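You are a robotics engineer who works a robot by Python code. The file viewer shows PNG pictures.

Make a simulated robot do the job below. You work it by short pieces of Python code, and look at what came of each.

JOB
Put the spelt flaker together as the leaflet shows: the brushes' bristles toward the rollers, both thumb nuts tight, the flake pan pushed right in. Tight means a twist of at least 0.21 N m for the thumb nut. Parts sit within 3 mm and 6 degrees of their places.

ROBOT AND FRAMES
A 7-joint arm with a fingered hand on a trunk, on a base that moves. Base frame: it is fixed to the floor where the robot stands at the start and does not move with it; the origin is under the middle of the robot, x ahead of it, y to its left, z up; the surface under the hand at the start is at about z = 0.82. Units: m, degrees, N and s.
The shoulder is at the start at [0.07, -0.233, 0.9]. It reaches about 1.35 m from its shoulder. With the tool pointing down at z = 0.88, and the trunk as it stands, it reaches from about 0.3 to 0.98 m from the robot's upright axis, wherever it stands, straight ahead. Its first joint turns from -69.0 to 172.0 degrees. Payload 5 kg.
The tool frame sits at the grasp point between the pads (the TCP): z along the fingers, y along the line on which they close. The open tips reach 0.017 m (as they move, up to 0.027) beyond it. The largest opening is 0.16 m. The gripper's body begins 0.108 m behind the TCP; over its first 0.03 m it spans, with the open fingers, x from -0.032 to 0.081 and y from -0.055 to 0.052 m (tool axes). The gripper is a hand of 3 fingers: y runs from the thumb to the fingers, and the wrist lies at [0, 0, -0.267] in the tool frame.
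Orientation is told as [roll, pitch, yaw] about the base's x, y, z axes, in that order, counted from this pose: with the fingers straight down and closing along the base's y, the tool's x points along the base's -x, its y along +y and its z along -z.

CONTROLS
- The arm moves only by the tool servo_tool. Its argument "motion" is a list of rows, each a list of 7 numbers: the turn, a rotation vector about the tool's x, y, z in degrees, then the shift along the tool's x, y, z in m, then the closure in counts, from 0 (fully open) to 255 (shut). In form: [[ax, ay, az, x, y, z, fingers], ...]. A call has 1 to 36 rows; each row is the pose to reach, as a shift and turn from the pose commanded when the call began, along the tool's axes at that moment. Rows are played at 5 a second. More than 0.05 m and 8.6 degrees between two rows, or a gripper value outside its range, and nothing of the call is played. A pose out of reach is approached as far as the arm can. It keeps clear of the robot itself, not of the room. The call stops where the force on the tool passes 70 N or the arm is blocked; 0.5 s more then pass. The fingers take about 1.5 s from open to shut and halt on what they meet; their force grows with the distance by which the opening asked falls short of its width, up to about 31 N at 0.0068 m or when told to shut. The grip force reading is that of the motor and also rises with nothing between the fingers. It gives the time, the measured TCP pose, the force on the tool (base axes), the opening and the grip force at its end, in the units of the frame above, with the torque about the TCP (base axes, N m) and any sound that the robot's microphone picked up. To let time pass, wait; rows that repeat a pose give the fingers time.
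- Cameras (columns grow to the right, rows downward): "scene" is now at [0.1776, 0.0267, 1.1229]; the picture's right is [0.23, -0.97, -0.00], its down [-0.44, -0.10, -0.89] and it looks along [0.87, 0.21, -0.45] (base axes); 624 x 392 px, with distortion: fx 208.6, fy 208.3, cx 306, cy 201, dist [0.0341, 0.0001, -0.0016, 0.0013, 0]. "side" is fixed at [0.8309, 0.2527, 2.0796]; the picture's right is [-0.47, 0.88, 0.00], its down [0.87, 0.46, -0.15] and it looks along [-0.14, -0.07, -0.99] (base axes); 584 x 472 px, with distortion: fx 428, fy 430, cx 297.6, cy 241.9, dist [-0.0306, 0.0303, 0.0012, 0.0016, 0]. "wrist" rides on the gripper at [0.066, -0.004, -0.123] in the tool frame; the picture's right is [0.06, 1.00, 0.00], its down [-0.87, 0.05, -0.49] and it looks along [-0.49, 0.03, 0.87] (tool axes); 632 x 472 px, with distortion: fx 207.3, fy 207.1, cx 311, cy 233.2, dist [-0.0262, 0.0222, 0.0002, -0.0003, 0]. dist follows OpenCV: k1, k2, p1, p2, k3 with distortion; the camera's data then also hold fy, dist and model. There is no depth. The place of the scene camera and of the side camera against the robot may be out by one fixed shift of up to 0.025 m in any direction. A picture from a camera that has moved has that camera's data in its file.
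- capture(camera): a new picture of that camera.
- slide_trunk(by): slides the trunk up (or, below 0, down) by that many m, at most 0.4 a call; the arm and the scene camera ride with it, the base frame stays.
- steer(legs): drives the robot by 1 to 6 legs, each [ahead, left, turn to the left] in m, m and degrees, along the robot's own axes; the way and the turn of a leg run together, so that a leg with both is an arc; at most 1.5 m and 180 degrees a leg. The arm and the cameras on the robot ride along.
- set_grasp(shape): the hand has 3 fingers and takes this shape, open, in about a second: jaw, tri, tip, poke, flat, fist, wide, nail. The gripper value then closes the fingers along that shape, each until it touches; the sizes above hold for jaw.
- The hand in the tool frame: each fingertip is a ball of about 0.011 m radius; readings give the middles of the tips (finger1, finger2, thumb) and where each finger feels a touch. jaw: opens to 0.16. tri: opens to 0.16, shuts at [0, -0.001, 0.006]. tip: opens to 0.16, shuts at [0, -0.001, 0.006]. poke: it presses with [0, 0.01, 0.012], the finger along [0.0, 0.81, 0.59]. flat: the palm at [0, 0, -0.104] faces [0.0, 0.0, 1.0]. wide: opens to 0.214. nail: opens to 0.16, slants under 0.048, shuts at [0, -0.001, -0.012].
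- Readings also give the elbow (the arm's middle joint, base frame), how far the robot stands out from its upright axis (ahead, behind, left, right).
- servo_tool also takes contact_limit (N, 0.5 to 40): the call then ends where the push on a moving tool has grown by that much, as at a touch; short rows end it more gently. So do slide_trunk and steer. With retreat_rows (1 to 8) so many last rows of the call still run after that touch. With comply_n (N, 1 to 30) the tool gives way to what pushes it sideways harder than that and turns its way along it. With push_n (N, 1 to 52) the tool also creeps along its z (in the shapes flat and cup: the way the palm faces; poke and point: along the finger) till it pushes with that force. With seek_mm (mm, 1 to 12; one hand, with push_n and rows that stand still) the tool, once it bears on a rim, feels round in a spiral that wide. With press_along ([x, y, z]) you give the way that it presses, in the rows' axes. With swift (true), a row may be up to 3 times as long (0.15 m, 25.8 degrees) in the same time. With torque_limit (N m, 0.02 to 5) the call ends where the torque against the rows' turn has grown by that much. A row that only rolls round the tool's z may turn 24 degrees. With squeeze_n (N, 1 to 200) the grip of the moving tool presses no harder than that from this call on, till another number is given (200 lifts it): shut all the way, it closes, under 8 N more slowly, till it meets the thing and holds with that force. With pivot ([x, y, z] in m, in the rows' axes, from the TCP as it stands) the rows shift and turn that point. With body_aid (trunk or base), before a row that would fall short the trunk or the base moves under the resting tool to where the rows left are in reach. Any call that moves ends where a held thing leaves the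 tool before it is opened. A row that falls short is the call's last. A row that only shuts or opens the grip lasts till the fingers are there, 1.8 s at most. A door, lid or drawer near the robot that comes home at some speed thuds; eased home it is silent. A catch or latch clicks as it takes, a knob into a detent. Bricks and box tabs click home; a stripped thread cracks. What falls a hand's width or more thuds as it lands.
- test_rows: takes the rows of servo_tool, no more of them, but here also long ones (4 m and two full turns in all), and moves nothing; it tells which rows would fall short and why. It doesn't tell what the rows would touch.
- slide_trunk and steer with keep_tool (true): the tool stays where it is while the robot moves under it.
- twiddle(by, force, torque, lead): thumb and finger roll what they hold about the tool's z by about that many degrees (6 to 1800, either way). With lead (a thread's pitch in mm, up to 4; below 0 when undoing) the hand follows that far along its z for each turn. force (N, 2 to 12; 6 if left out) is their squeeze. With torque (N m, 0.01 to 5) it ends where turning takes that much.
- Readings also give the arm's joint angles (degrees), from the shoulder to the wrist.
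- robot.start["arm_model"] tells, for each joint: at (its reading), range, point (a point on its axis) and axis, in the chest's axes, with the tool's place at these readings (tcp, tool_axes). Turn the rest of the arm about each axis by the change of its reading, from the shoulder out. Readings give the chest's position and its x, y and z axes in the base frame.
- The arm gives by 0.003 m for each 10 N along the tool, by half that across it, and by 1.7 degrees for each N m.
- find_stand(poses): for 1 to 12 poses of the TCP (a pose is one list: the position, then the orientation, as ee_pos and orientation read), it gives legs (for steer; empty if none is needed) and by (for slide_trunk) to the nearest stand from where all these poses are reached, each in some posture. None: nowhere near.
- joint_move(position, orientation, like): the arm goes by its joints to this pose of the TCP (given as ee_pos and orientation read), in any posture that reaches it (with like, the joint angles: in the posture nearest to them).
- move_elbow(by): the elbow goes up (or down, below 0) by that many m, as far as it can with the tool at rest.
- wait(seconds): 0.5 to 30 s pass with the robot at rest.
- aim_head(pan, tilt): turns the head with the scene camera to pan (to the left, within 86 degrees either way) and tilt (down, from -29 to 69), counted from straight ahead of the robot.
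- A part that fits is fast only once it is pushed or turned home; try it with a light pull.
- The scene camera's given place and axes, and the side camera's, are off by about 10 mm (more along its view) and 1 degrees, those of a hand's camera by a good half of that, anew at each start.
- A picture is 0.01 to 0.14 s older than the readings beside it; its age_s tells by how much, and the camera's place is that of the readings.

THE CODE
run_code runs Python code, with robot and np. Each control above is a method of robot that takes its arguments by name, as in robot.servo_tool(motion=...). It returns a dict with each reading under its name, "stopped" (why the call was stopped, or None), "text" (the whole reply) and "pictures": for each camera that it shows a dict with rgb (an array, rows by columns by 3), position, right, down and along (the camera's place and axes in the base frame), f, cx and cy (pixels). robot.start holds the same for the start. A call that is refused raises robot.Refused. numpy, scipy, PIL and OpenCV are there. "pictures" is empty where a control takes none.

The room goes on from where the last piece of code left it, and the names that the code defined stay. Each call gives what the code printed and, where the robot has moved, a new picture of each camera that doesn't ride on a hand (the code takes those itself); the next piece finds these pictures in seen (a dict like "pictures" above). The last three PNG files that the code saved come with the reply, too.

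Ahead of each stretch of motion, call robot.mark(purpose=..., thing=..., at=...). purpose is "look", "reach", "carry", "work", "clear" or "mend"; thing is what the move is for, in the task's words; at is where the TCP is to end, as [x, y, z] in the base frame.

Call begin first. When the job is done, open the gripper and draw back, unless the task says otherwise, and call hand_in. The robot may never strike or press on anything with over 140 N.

Request:
begin()

```text
The code runs in /workdir/runs/start0.
time_s: 0.0
ee_pos: [0.679, -0.1441, 1.154]
orientation: [0.1, 0.0, 0.0]
ft_force: [-0.1, 0.6, -0.2]
moment: [-0.04, -0.03, 0.04]
opening: 0.1599
grip_force: 0.2
shape: jaw
fingertips: [[0.0152, 0.0901, 0.0078], [-0.0154, 0.0893, 0.0075], [0.0006, -0.0923, 0.0052]]
joint angles: [163.7, 8.6, -144.7, 83.1, -83.7, 73.5, 39.3]
elbow: [0.2558, -0.2953, 1.4298]
trunk travel left (down, up): [-0.29, 0.65]
robot x, y, heading: [0.0014, -0.0024, -0.4]
stands out: [0.738, 0.28, 0.28, 0.392]
chest position: [0.0029, -0.0028, 0.9015]
chest axes: [[1.0, 0.0, -0.0032], [0.0, 1.0, 0.0024], [0.0032, -0.0024, 1.0]]
head pan, tilt: [13.3, 26.7]
at 0 s; pictures: scene, side
```

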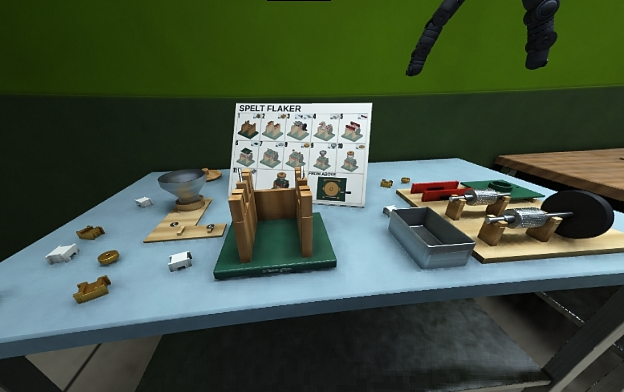

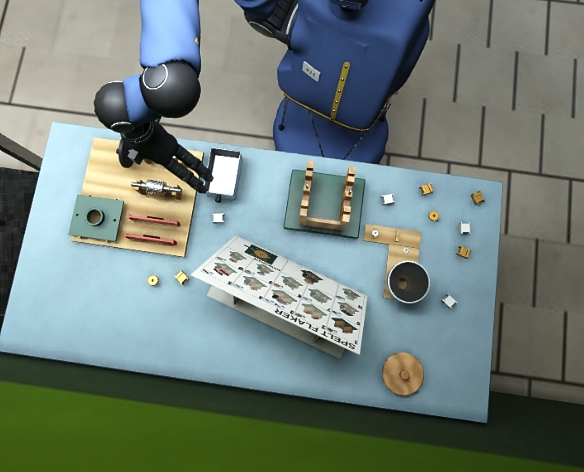

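```python
import numpy as np, cv2
from PIL import Image
print(robot.start.keys())
print(robot.start['arm_model'])
for k,v in robot.start['pictures'].items():
    print(k,{a:b for a,b in v.items() if a!='rgb'})
def crop(rgb,x0,y0,x1,y1,s,name):
    im=Image.fromarray(rgb[y0:y1,x0:x1]).resize(((x1-x0)*s,(y1-y0)*s),Image.LANCZOS); im.save(name)
sc=robot.start['pictures']['scene']; sd=robot.start['pictures']['side']
crop(sc['rgb'],220,95,385,215,8,'a.png')
crop(sd['rgb'],40,120,520,420,3,'b.png')
w=robot.capture(camera='wrist')
print(w.keys()); print(w['text'])
wp=w['pictures']['wrist']
crop(wp['rgb'],0,0,632,472,2,'c.png')
```

```text
dict_keys(['stopped', 'text', 'time_s', 'ee_pos', 'orientation', 'ft_force', 'moment', 'opening', 'grip_force', 'shape', 'fingertips', 'joint angles', 'elbow', 'trunk travel left (down, up)', 'robot x, y, heading', 'stands out', 'chest position', 'chest axes', 'head pan, tilt', 'pictures', 'arm_model'])
{'at': [163.72, 8.65, -144.74, 83.06, -83.74, 73.52, 39.29], 'range': [[-66.0, 170.0], [-23.0, 147.0], [-147.0, 147.0], [2.0, 144.0], [-84.0, 84.0], [-115.0, 115.0], [-172.0, 172.0]], 'point': [[0.0671, -0.1431, 0.0011], [0.0671, -0.2311, 0.0013], [0.1132, -0.256, 0.1614], [0.2514, -0.2927, 0.5295], [0.6125, -0.0683, 0.5537], [0.6699, -0.1383, 0.5276], [0.6702, -0.1385, 0.4726]], 'axis': [[0.0, -1.0, 0.0024], [0.9608, -0.0007, -0.2772], [0.274, -0.1481, 0.9503], [-0.5206, 0.8079, 0.276], [0.1742, -0.2159, 0.9607], [0.774, 0.6331, 0.0019], [0.0056, -0.0038, -1.0]], 'slides': [False, False, False, False, False, False, False], 'tcp': [0.6714, -0.1393, 0.2609], 'tool_axes': [[-1.0, 0.0001, -0.0056], [0.0001, 1.0, -0.0038], [0.0056, -0.0038, -1.0]]}
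scene {'position': array([0.1776, 0.0267, 1.1229]), 'right': array([ 0.2307, -0.973 , -0.0031]), 'down': array([-0.4399, -0.1015, -0.8923]), 'along': array([ 0.8679,  0.2072, -0.4514]), 'f': 208.6, 'cx': 306.0, 'cy': 201.0, 'fy': 208.3, 'dist': array([ 0.0341,  0.0001, -0.0016,  0.0013,  0.    ]), 'model': 'radial', 'age_s': 0.049}
wrist {'position': array([ 0.6141, -0.1501,  1.2764]), 'right': array([-6.030e-02,  9.982e-01, -4.000e-04]), 'down': array([0.869 , 0.0527, 0.492 ]), 'along': array([ 0.4911,  0.0293, -0.8706]), 'f': 207.3, 'cx': 311.0, 'cy': 233.2, 'fy': 207.1, 'dist': array([-0.0262,  0.0222,  0.0002, -0.0003,  0.    ]), 'model': 'radial', 'age_s': 0.039}
side {'position': array([0.8309, 0.2527, 2.0796]), 'right': array([-0.4688,  0.8833,  0.    ]), 'down': array([ 0.8728,  0.4632, -0.154 ]), 'along': array([-0.136 , -0.0722, -0.9881]), 'f': 428.0, 'cx': 297.6, 'cy': 241.9, 'fy': 430.0, 'dist': array([-0.0306,  0.0303,  0.0012,  0.0016,  0.    ]), 'model': 'radial', 'age_s': 0.029}
dict_keys(['stopped', 'text', 'taken', 'pictures'])
taken
at 0 s; pictures: a.png, b.png, c.png
```

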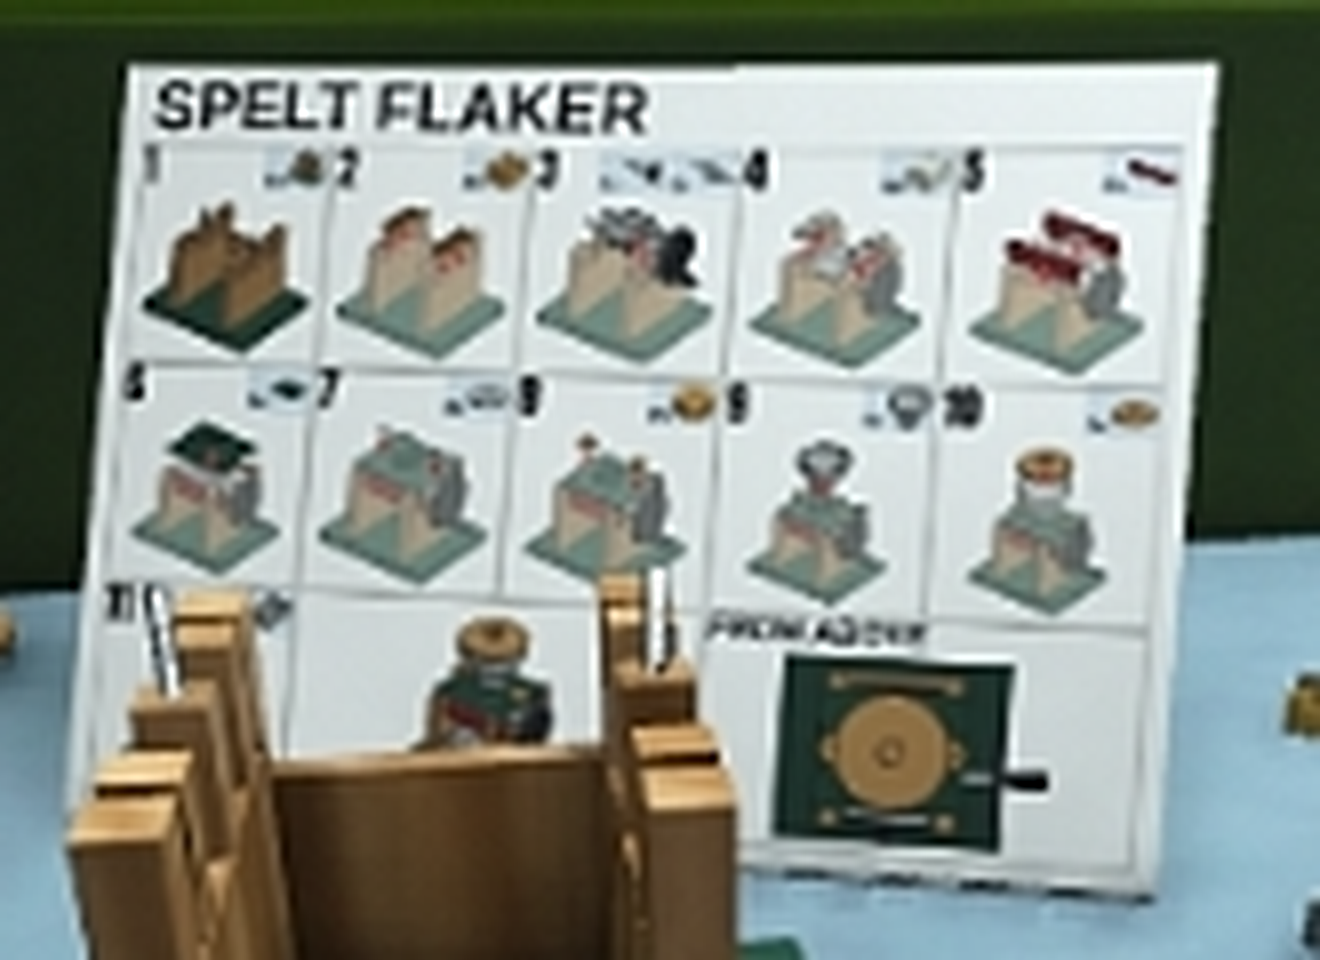

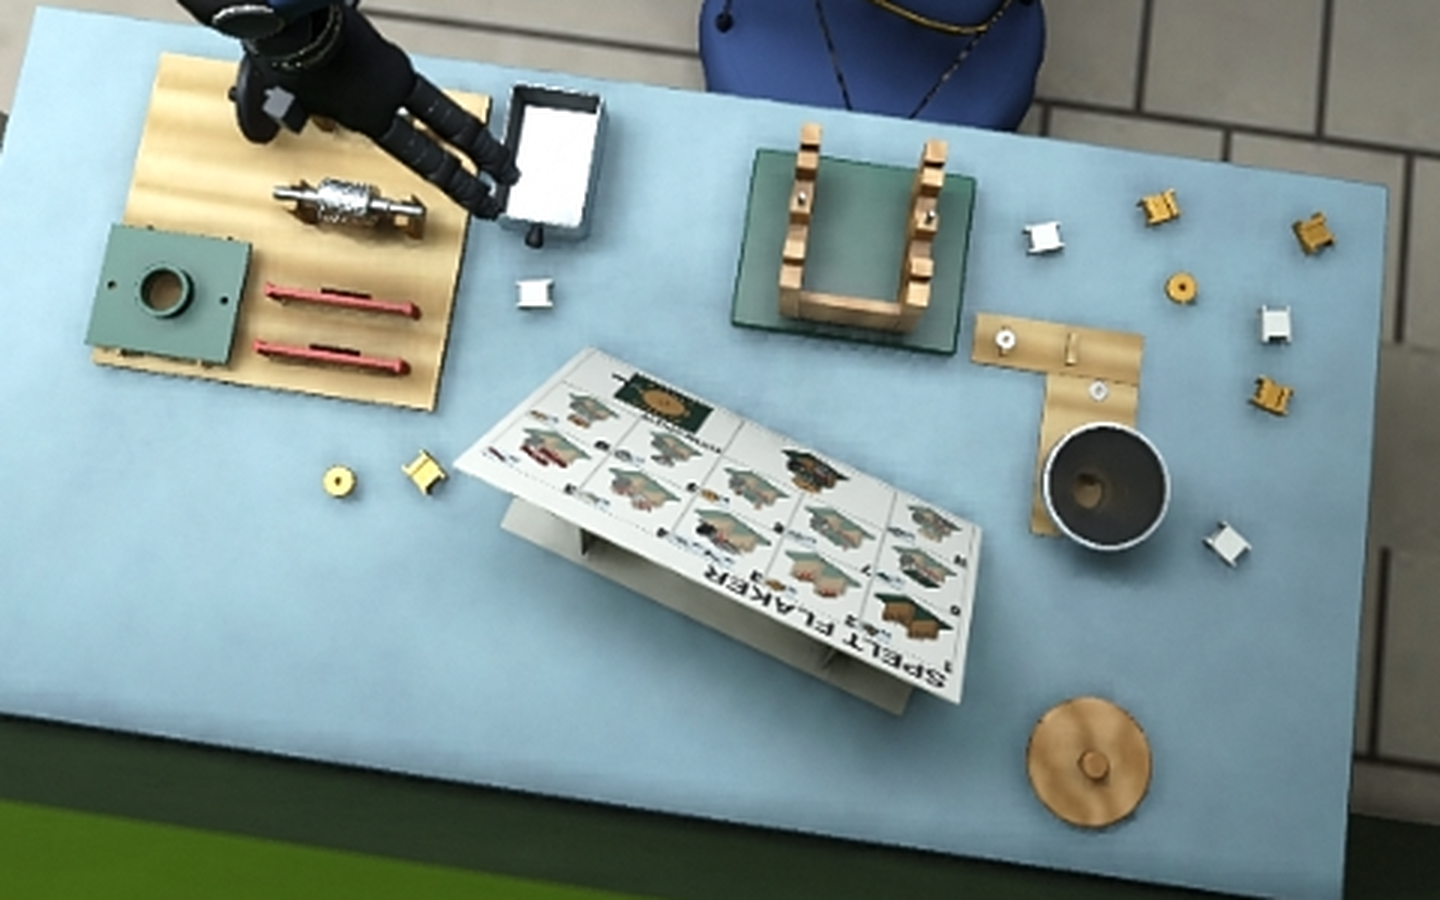

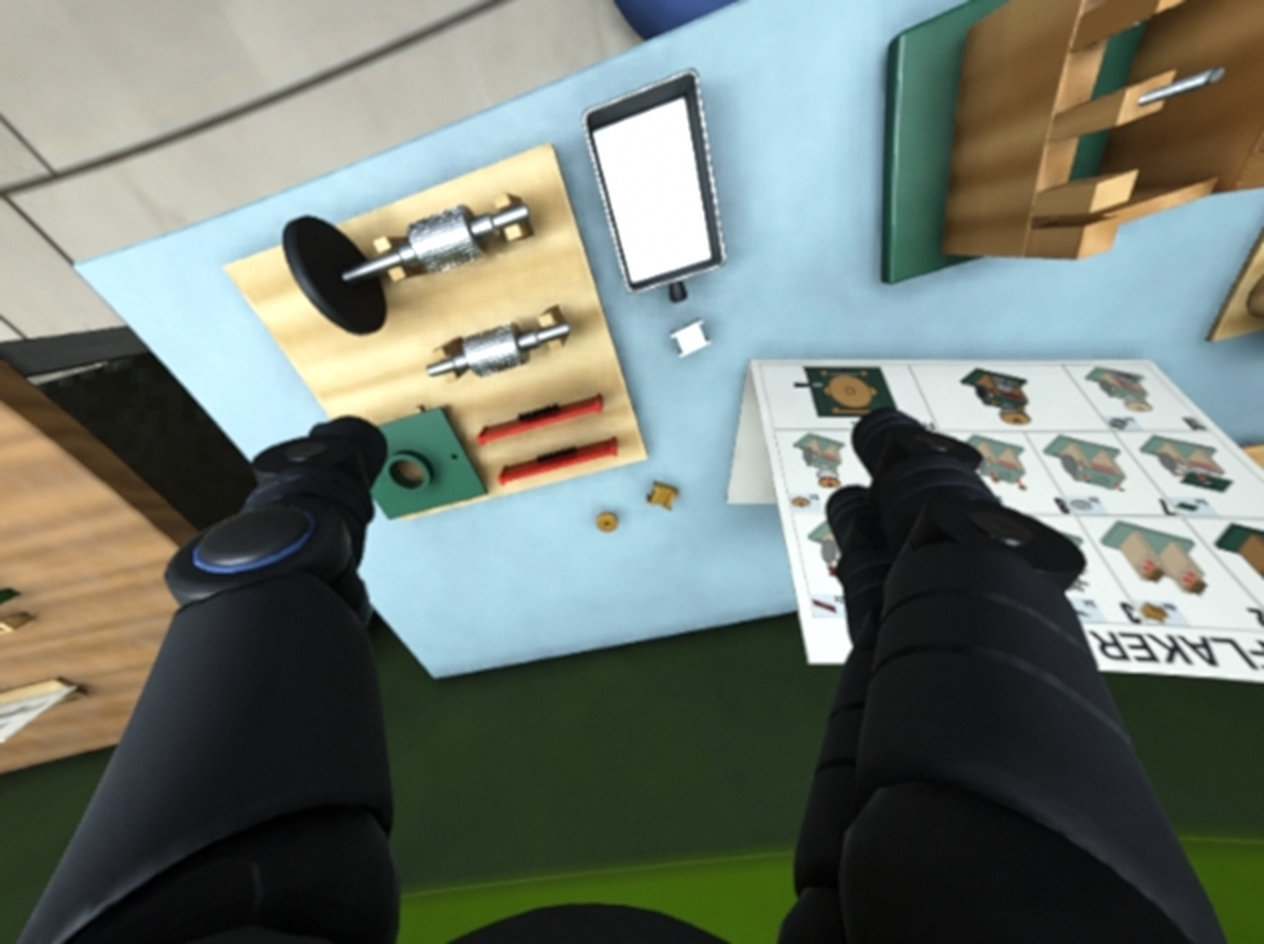

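```python
lib = r'''
import numpy as np, cv2, pickle
from PIL import Image, ImageDraw
from scipy.spatial.transform import Rotation as Rot
def K_of(p): return np.array([[p['f'],0,p['cx']],[0,p.get('fy',p['f']),p['cy']],[0,0,1.]])
def R_of(p):
    M=np.array([p['right'],p['down'],p['along']],float)
    u,s,vt=np.linalg.svd(M); return u@vt
def proj(p,X):
    X=np.atleast_2d(np.array(X,float)); c=(X-p['position'])@R_of(p).T
    z=np.where(c[:,2]>1e-4,c[:,2],1e-4)
    x=c[:,0]/z; y=c[:,1]/z; k1,k2,p1,p2,k3=p['dist']; r2=x*x+y*y
    r2=np.minimum(r2,25)
    d=1+k1*r2+k2*r2*r2+k3*r2**3
    xd=x*d+2*p1*x*y+p2*(r2+2*x*x); yd=y*d+p1*(r2+2*y*y)+2*p2*x*y
    return np.stack([p['f']*xd+p['cx'],p.get('fy',p['f'])*yd+p['cy']],1)
def ray(p,uv):
    uv=np.atleast_2d(np.array(uv,float))
    n=cv2.undistortPointsIter(uv.reshape(-1,1,2),K_of(p),np.array(p['dist'],float),None,None,(3,100,1e-10)).reshape(-1,2)
    d=np.c_[n,np.ones(len(n))]@R_of(p); return d/np.linalg.norm(d,axis=1,keepdims=True)
def onz(p,uv,z):
    d=ray(p,uv); t=(z-p['position'][2])/d[:,2]; return p['position']+d*t[:,None]
def tri(obs):
    A=np.zeros((3,3)); b=np.zeros(3)
    for p,uv in obs:
        d=ray(p,uv)[0]; M=np.eye(3)-np.outer(d,d); A+=M; b+=M@p['position']
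    X=np.linalg.solve(A,b)
    return X,[np.round(proj(p,X)[0]-np.array(uv),1) for p,uv in obs]
def zoom(p,x0,y0,x1,y1,s,name,grid=10,pts=None,lines=None,gam=1.0,rot=False):
    rgb=p['rgb'] if isinstance(p,dict) else p
    x0,y0=max(0,int(x0)),max(0,int(y0)); x1,y1=min(rgb.shape[1],int(x1)),min(rgb.shape[0],int(y1))
    a=np.clip(rgb[y0:y1,x0:x1].astype(np.float32)/255,0,1)**gam*255
    a=cv2.resize(a,None,fx=s,fy=s,interpolation=cv2.INTER_CUBIC)
    im=Image.fromarray(np.clip(a,0,255).astype(np.uint8)); d=ImageDraw.Draw(im)
    T=lambda u,v:((u-x0+.5)*s,(v-y0+.5)*s)
    if grid:
        for u in range((x0//grid+1)*grid,x1,grid):
            X=T(u,0)[0]; d.line([X,0,X,8],fill=(255,0,255)); d.text((X+2,8),str(u),fill=(255,0,255))
        for v in range((y0//grid+1)*grid,y1,grid):
            Y=T(0,v)[1]; d.line([0,Y,8,Y],fill=(255,0,255)); d.text((10,Y-5),str(v),fill=(255,0,255))
    if lines is not None:
        for L in lines: d.line([T(*q) for q in L],fill=(0,255,255),width=1)
    if pts is not None:
        for q in pts:
            X,Y=T(*q); d.line([X-5,Y,X+5,Y],fill=(255,0,0)); d.line([X,Y-5,X,Y+5],fill=(255,0,0))
    if rot: im=im.rotate(180)
    if name: im.save(name)
    print(name,'origin',x0,y0,'scale',s,'(u=x0+X/s-.5)')
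    return im
def warp(p,O,ex,ey,w,h,res):
    # picture of the plane O+ex*i*res+ey*j*res
    i,j=np.meshgrid(np.arange(int(round(w/res))),np.arange(int(round(h/res))))
    X=np.array(O)+(i[...,None]*np.array(ex)+j[...,None]*np.array(ey))*res
    uv=proj(p,X.reshape(-1,3)).reshape(i.shape+(2,)).astype(np.float32)
    return np.clip(cv2.remap(p['rgb'].astype(np.float32),uv[...,0],uv[...,1],cv2.INTER_CUBIC),0,255).astype(np.uint8)
def cap(cam,n=6):
    ps=[robot.capture(camera=cam)['pictures'][cam] for _ in range(n)]
    p=dict(ps[-1]); p['rgb']=np.mean([q['rgb'].astype(np.float32) for q in ps],0); return p
R0=np.diag([-1.,1,-1])
def Rtool(o): return Rot.from_euler('xyz',o,degrees=True).as_matrix()@R0
def Otool(R): return Rot.from_matrix(R@R0.T).as_euler('xyz',degrees=True)
np.set_printoptions(precision=4,suppress=True,linewidth=150)
'''
open('lib.py','w').write(lib); exec(lib)
a=robot.capture(camera='side')['pictures']['side']['rgb'].astype(float); b=robot.capture(camera='side')['pictures']['side']['rgb'].astype(float)
print('noise',np.std(a-b))
S0=cap('side',12); C0=cap('scene',12); W0=cap('wrist',12)
print('table corners side',onz(S0,[[53,122],[502,181],[487,421]],0.82))
print('table corner wrist',onz(W0,[[38,132],[217,339]],0.82))
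print('green base', onz(S0,[[292.3,169.7],[365,179],[358,237.3],[284,227.7]],0.835))
zoom(C0,20,140,260,320,6,'a.png')
zoom(C0,370,160,624,290,6,'b.png')
zoom(C0,200,150,350,290,8,'c.png')
```

```text
noise 1.134576562861368
table corners side [[ 0.6824 -0.6986  0.82  ]
 [ 0.1984  0.6245  0.82  ]
 [ 0.8557  0.8675  0.82  ]]
table corner wrist [[ 0.6783 -0.6764  0.82  ]
 [ 1.3279 -0.4452  0.82  ]]
green base [[0.4727 0.0443 0.835 ]
 [0.3955 0.2516 0.835 ]
 [0.564  0.3126 0.835 ]
 [0.6411 0.1064 0.835 ]]
a.png origin 20 140 scale 6 (u=x0+X/s-.5)
b.png origin 370 160 scale 6 (u=x0+X/s-.5)
c.png origin 200 150 scale 8 (u=x0+X/s-.5)
at 0 s; pictures: a.png, b.png, c.png
```

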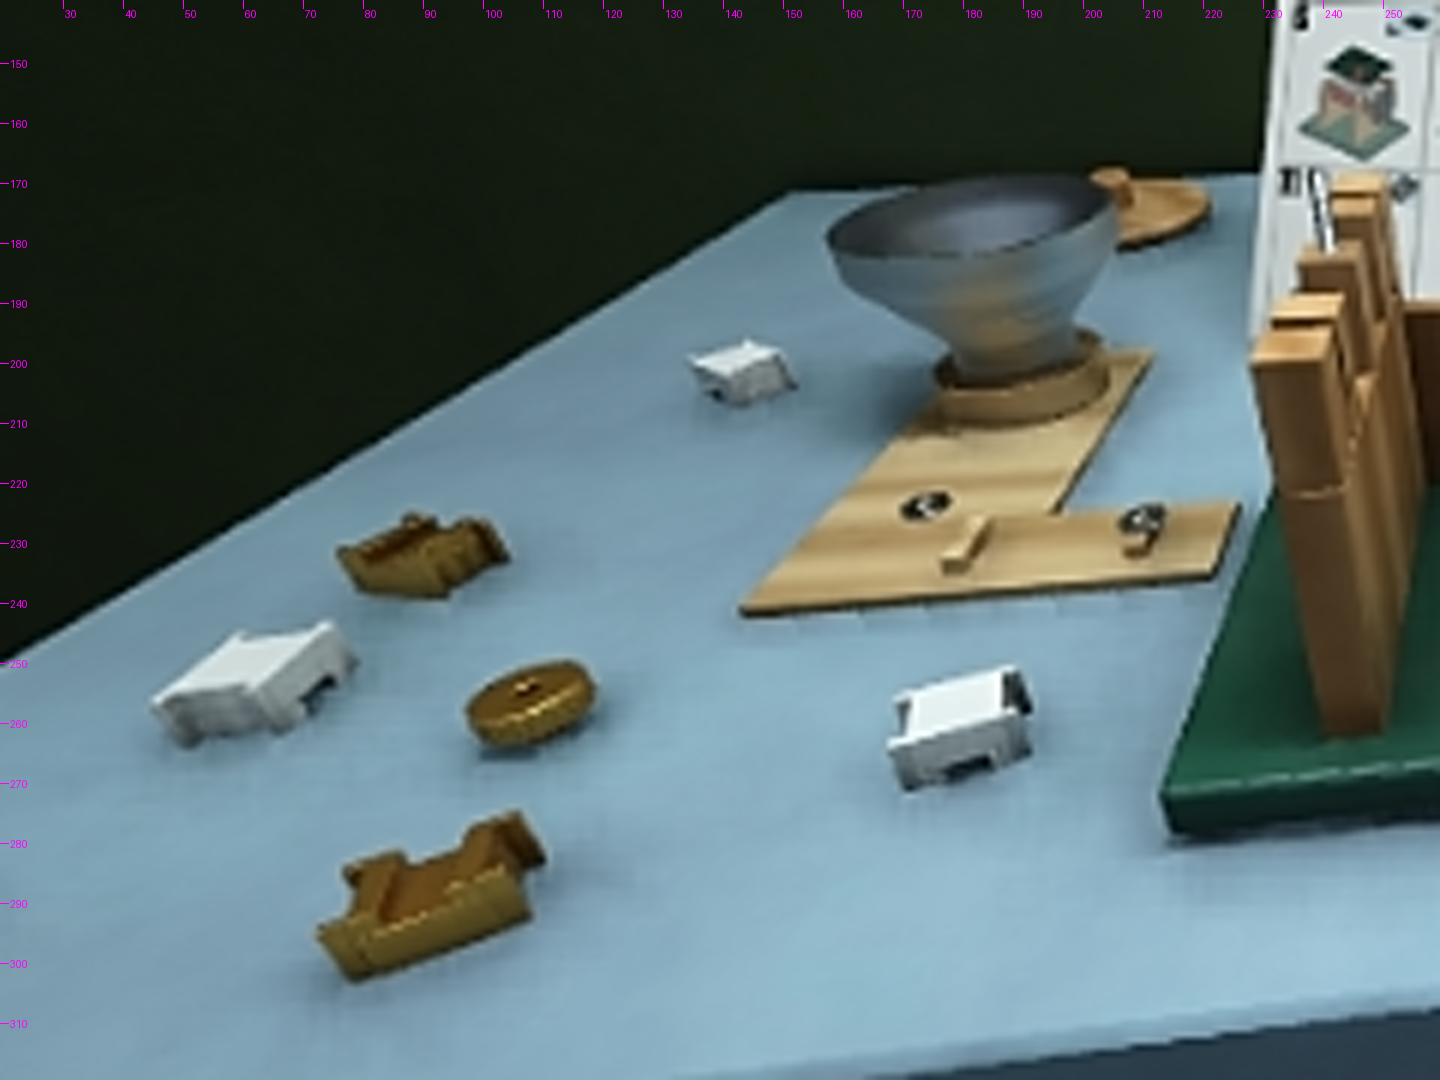

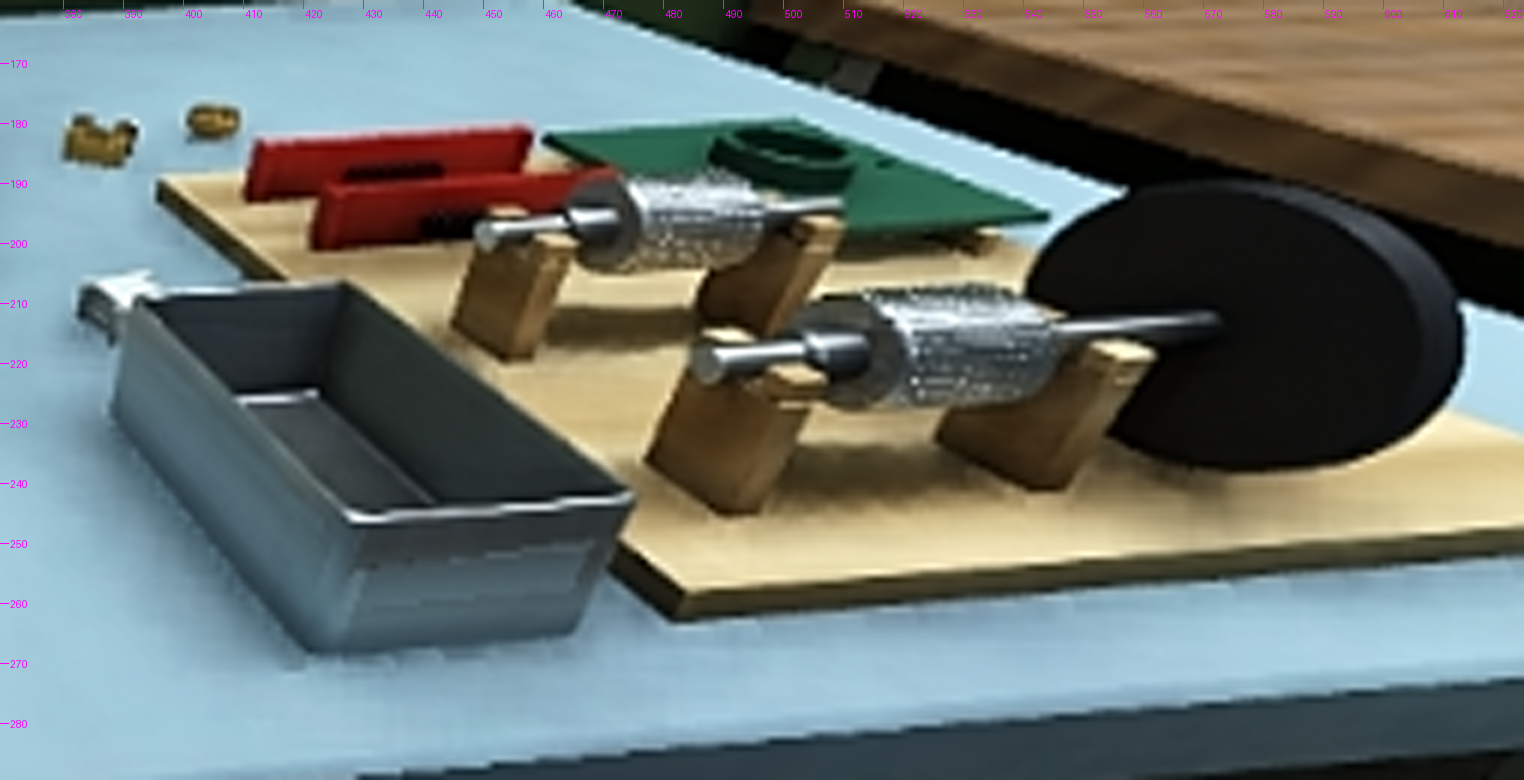

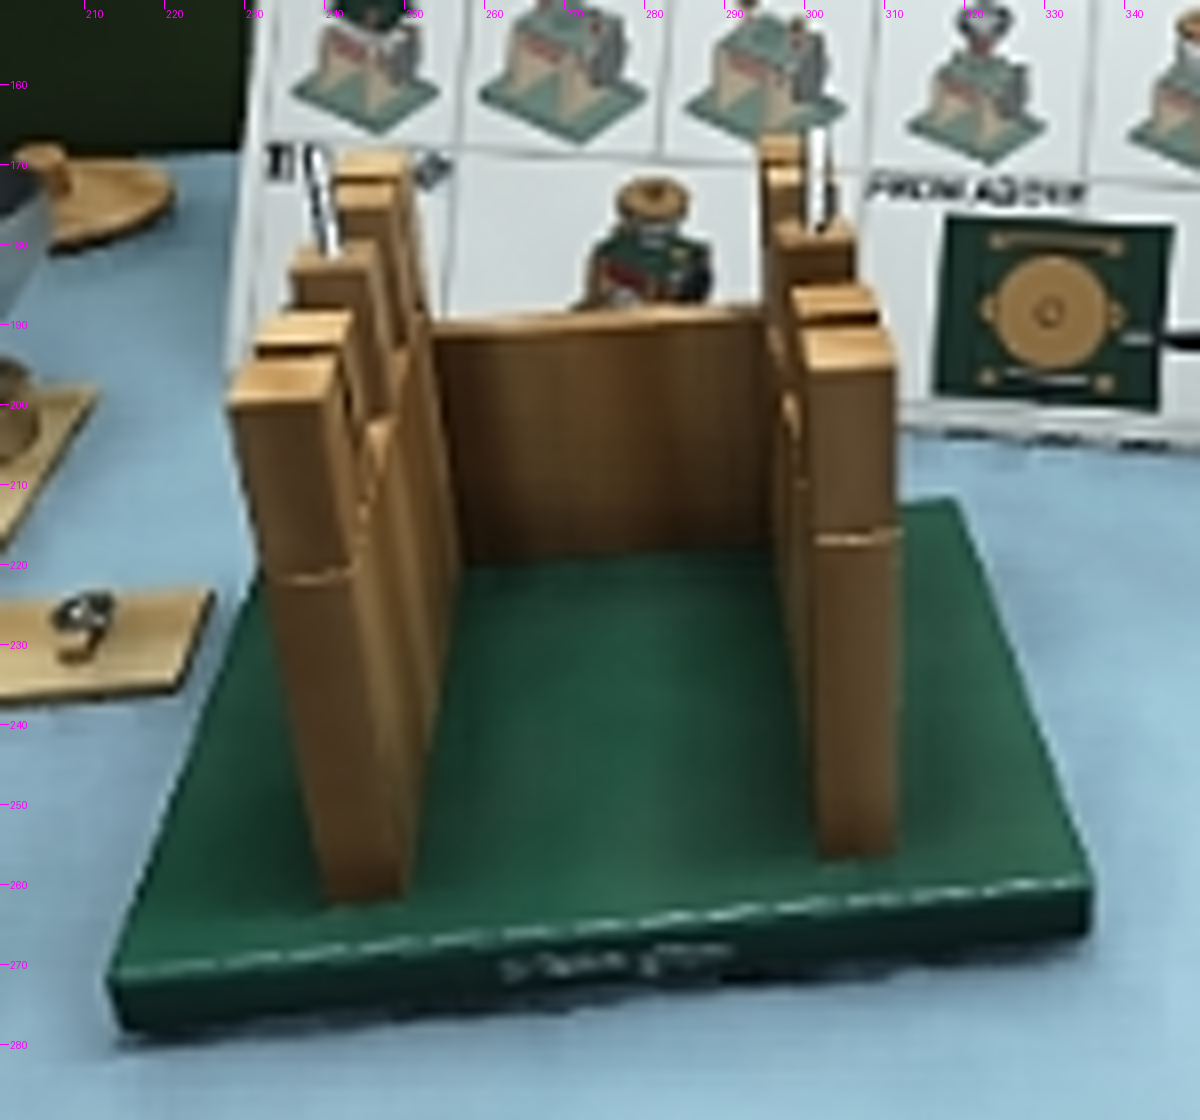

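```python
# leaflet corners
TL=tri([(C0,(235.8,102.6)),(S0,(360,353.7))]); TR=tri([(C0,(372,102.3)),(S0,(191,275)),(W0,(404,331))])
BR=tri([(C0,(364.5,207)),(S0,(235.5,235.5)),(W0,(375,179.5))]); BL=tri([(S0,(367,295)),(W0,(574,180))])
for q in (TL,TR,BR,BL): print(q)
def rect(p,cs,name,W=1400,H=1000):
    # cs 3D corners TL,TR,BR,BL
    cs=[np.array(c) for c in cs]
    ex=(cs[1]-cs[0]); ey=(cs[3]-cs[0]); w=np.linalg.norm(ex); h=np.linalg.norm(ey)
    im=warp(p,cs[0]-ex*0.03-ey*0.03,ex/w,ey/h,w*1.06,h*1.06,w/W); Image.fromarray(im).save(name); print(w,h)
cs=[TL[0],TR[0],BR[0],BL[0]]
rect(C0,cs,'a.png'); rect(W0,cs,'b.png'); rect(S0,cs,'c.png')
```

```text
(array([0.8532, 0.4205, 1.0998]), [array([-0.4, -0.1]), array([-0.6,  0. ])])
(array([ 0.8748, -0.0019,  1.0955]), [array([-0.7,  2.2]), array([ 0.3, -1.7]), array([0.9, 5.3])])
(array([ 0.7256, -0.0099,  0.8376]), [array([-1.4,  0. ]), array([ 0.2, -1.2]), array([-1.5,  1.5])])
(array([0.7015, 0.4115, 0.8338]), [array([ 0.1, -0.1]), array([-0.3,  0.2])])
0.4228943972136647 0.30637434674540026
0.4228943972136647 0.30637434674540026
0.4228943972136647 0.30637434674540026
at 0 s; pictures: a.png, b.png, c.png
```

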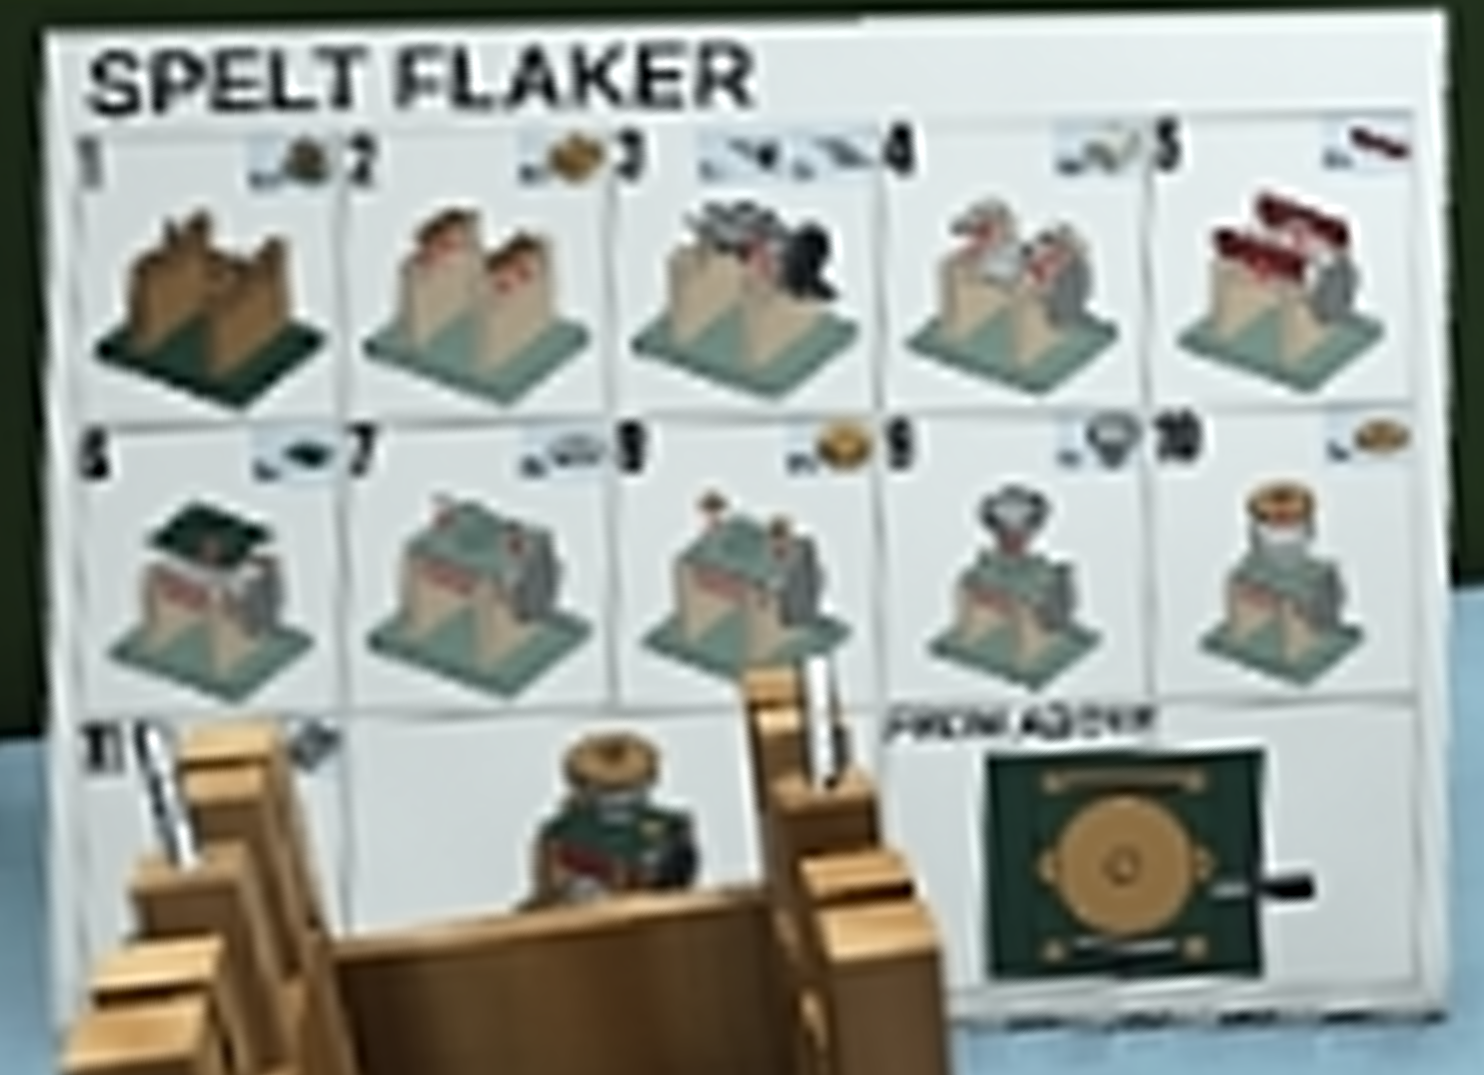

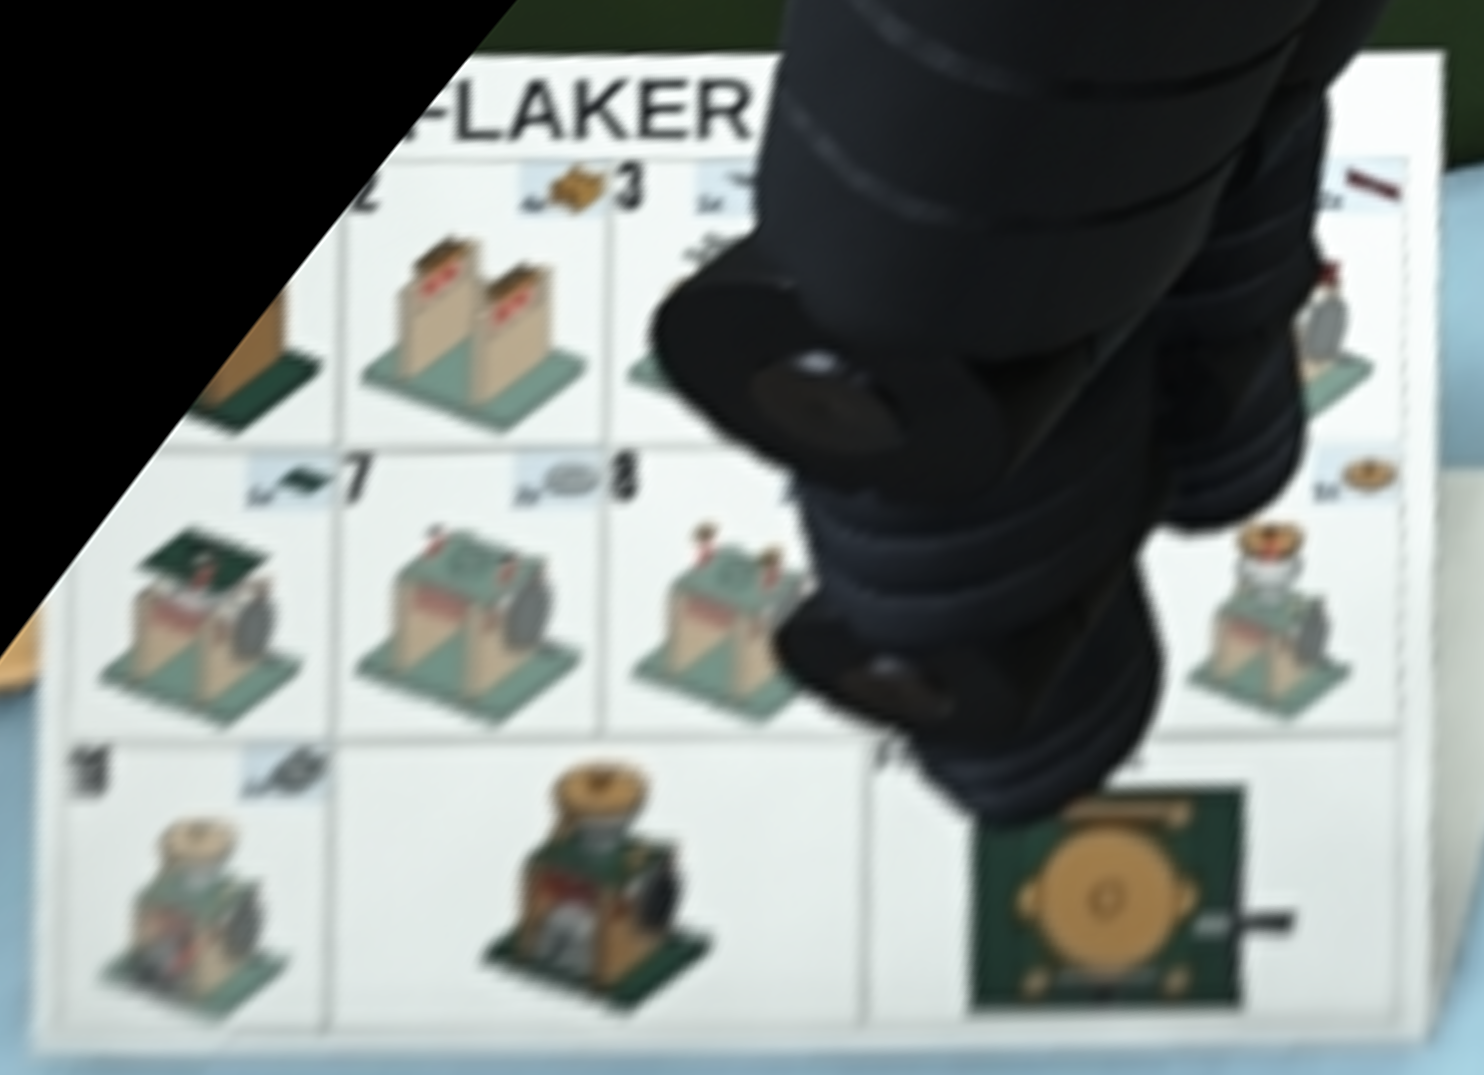

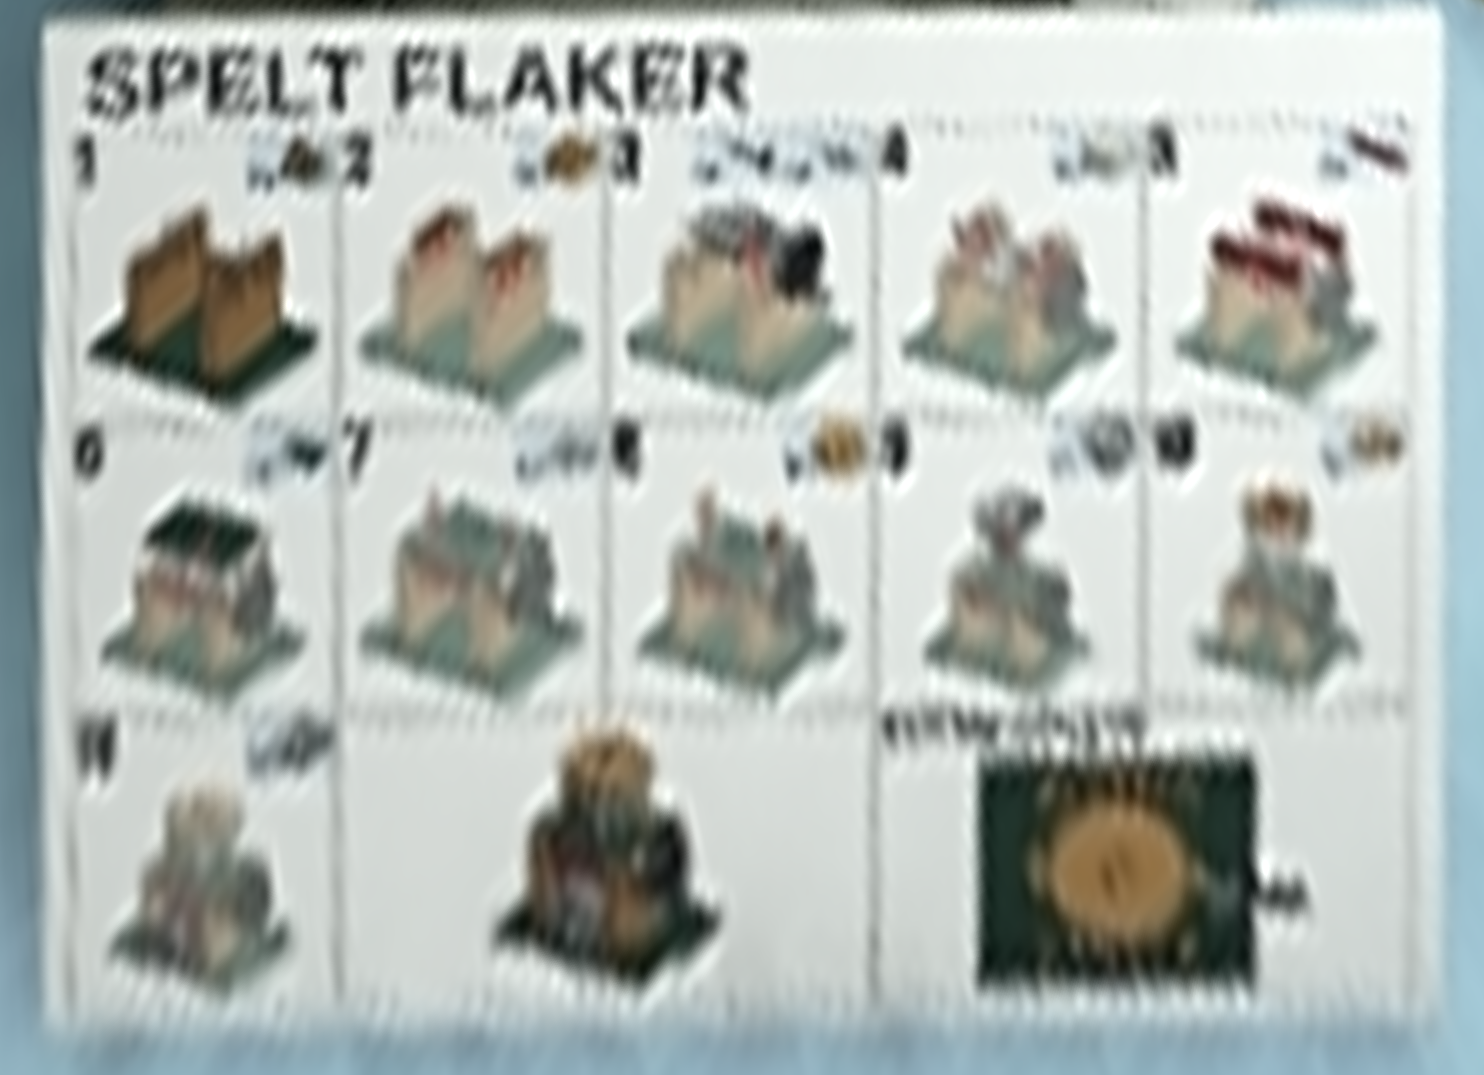

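```python
def top(p,x0,x1,y0,y1,z,res,name,grid=0.05,marks=None,gam=1.0):
    # x up, y to the left
    im=warp(p,[x1,y1,z],[0,-1,0],[-1,0,0],y1-y0,x1-x0,res)
    im=Image.fromarray((255*(im/255.)**gam).astype(np.uint8)); d=ImageDraw.Draw(im)
    for x in np.arange(np.ceil(x0/grid)*grid,x1,grid):
        Y=(x1-x)/res; d.text((2,Y),'%.3f'%x,fill=(255,0,255))
        for y in np.arange(np.ceil(y0/grid)*grid,y1,grid):
            X=(y1-y)/res; d.line([X-3,Y,X+3,Y],fill=(255,0,255)); d.line([X,Y-3,X,Y+3],fill=(255,0,255))
    for y in np.arange(np.ceil(y0/grid)*grid,y1,grid): d.text(((y1-y)/res,2),'%.3f'%y,fill=(255,0,255))
    if name: im.save(name)
    return im
top(S0,0.2,1.1,-0.6,0.8,0.83,0.001,'a.png')
top(W0,0.4,1.1,-0.6,0.2,0.83,0.0006,'b.png')
top(C0,0.2,0.8,0.0,0.8,0.83,0.0006,'c.png')
```

```text
at 0 s; pictures: a.png, b.png, c.png
```

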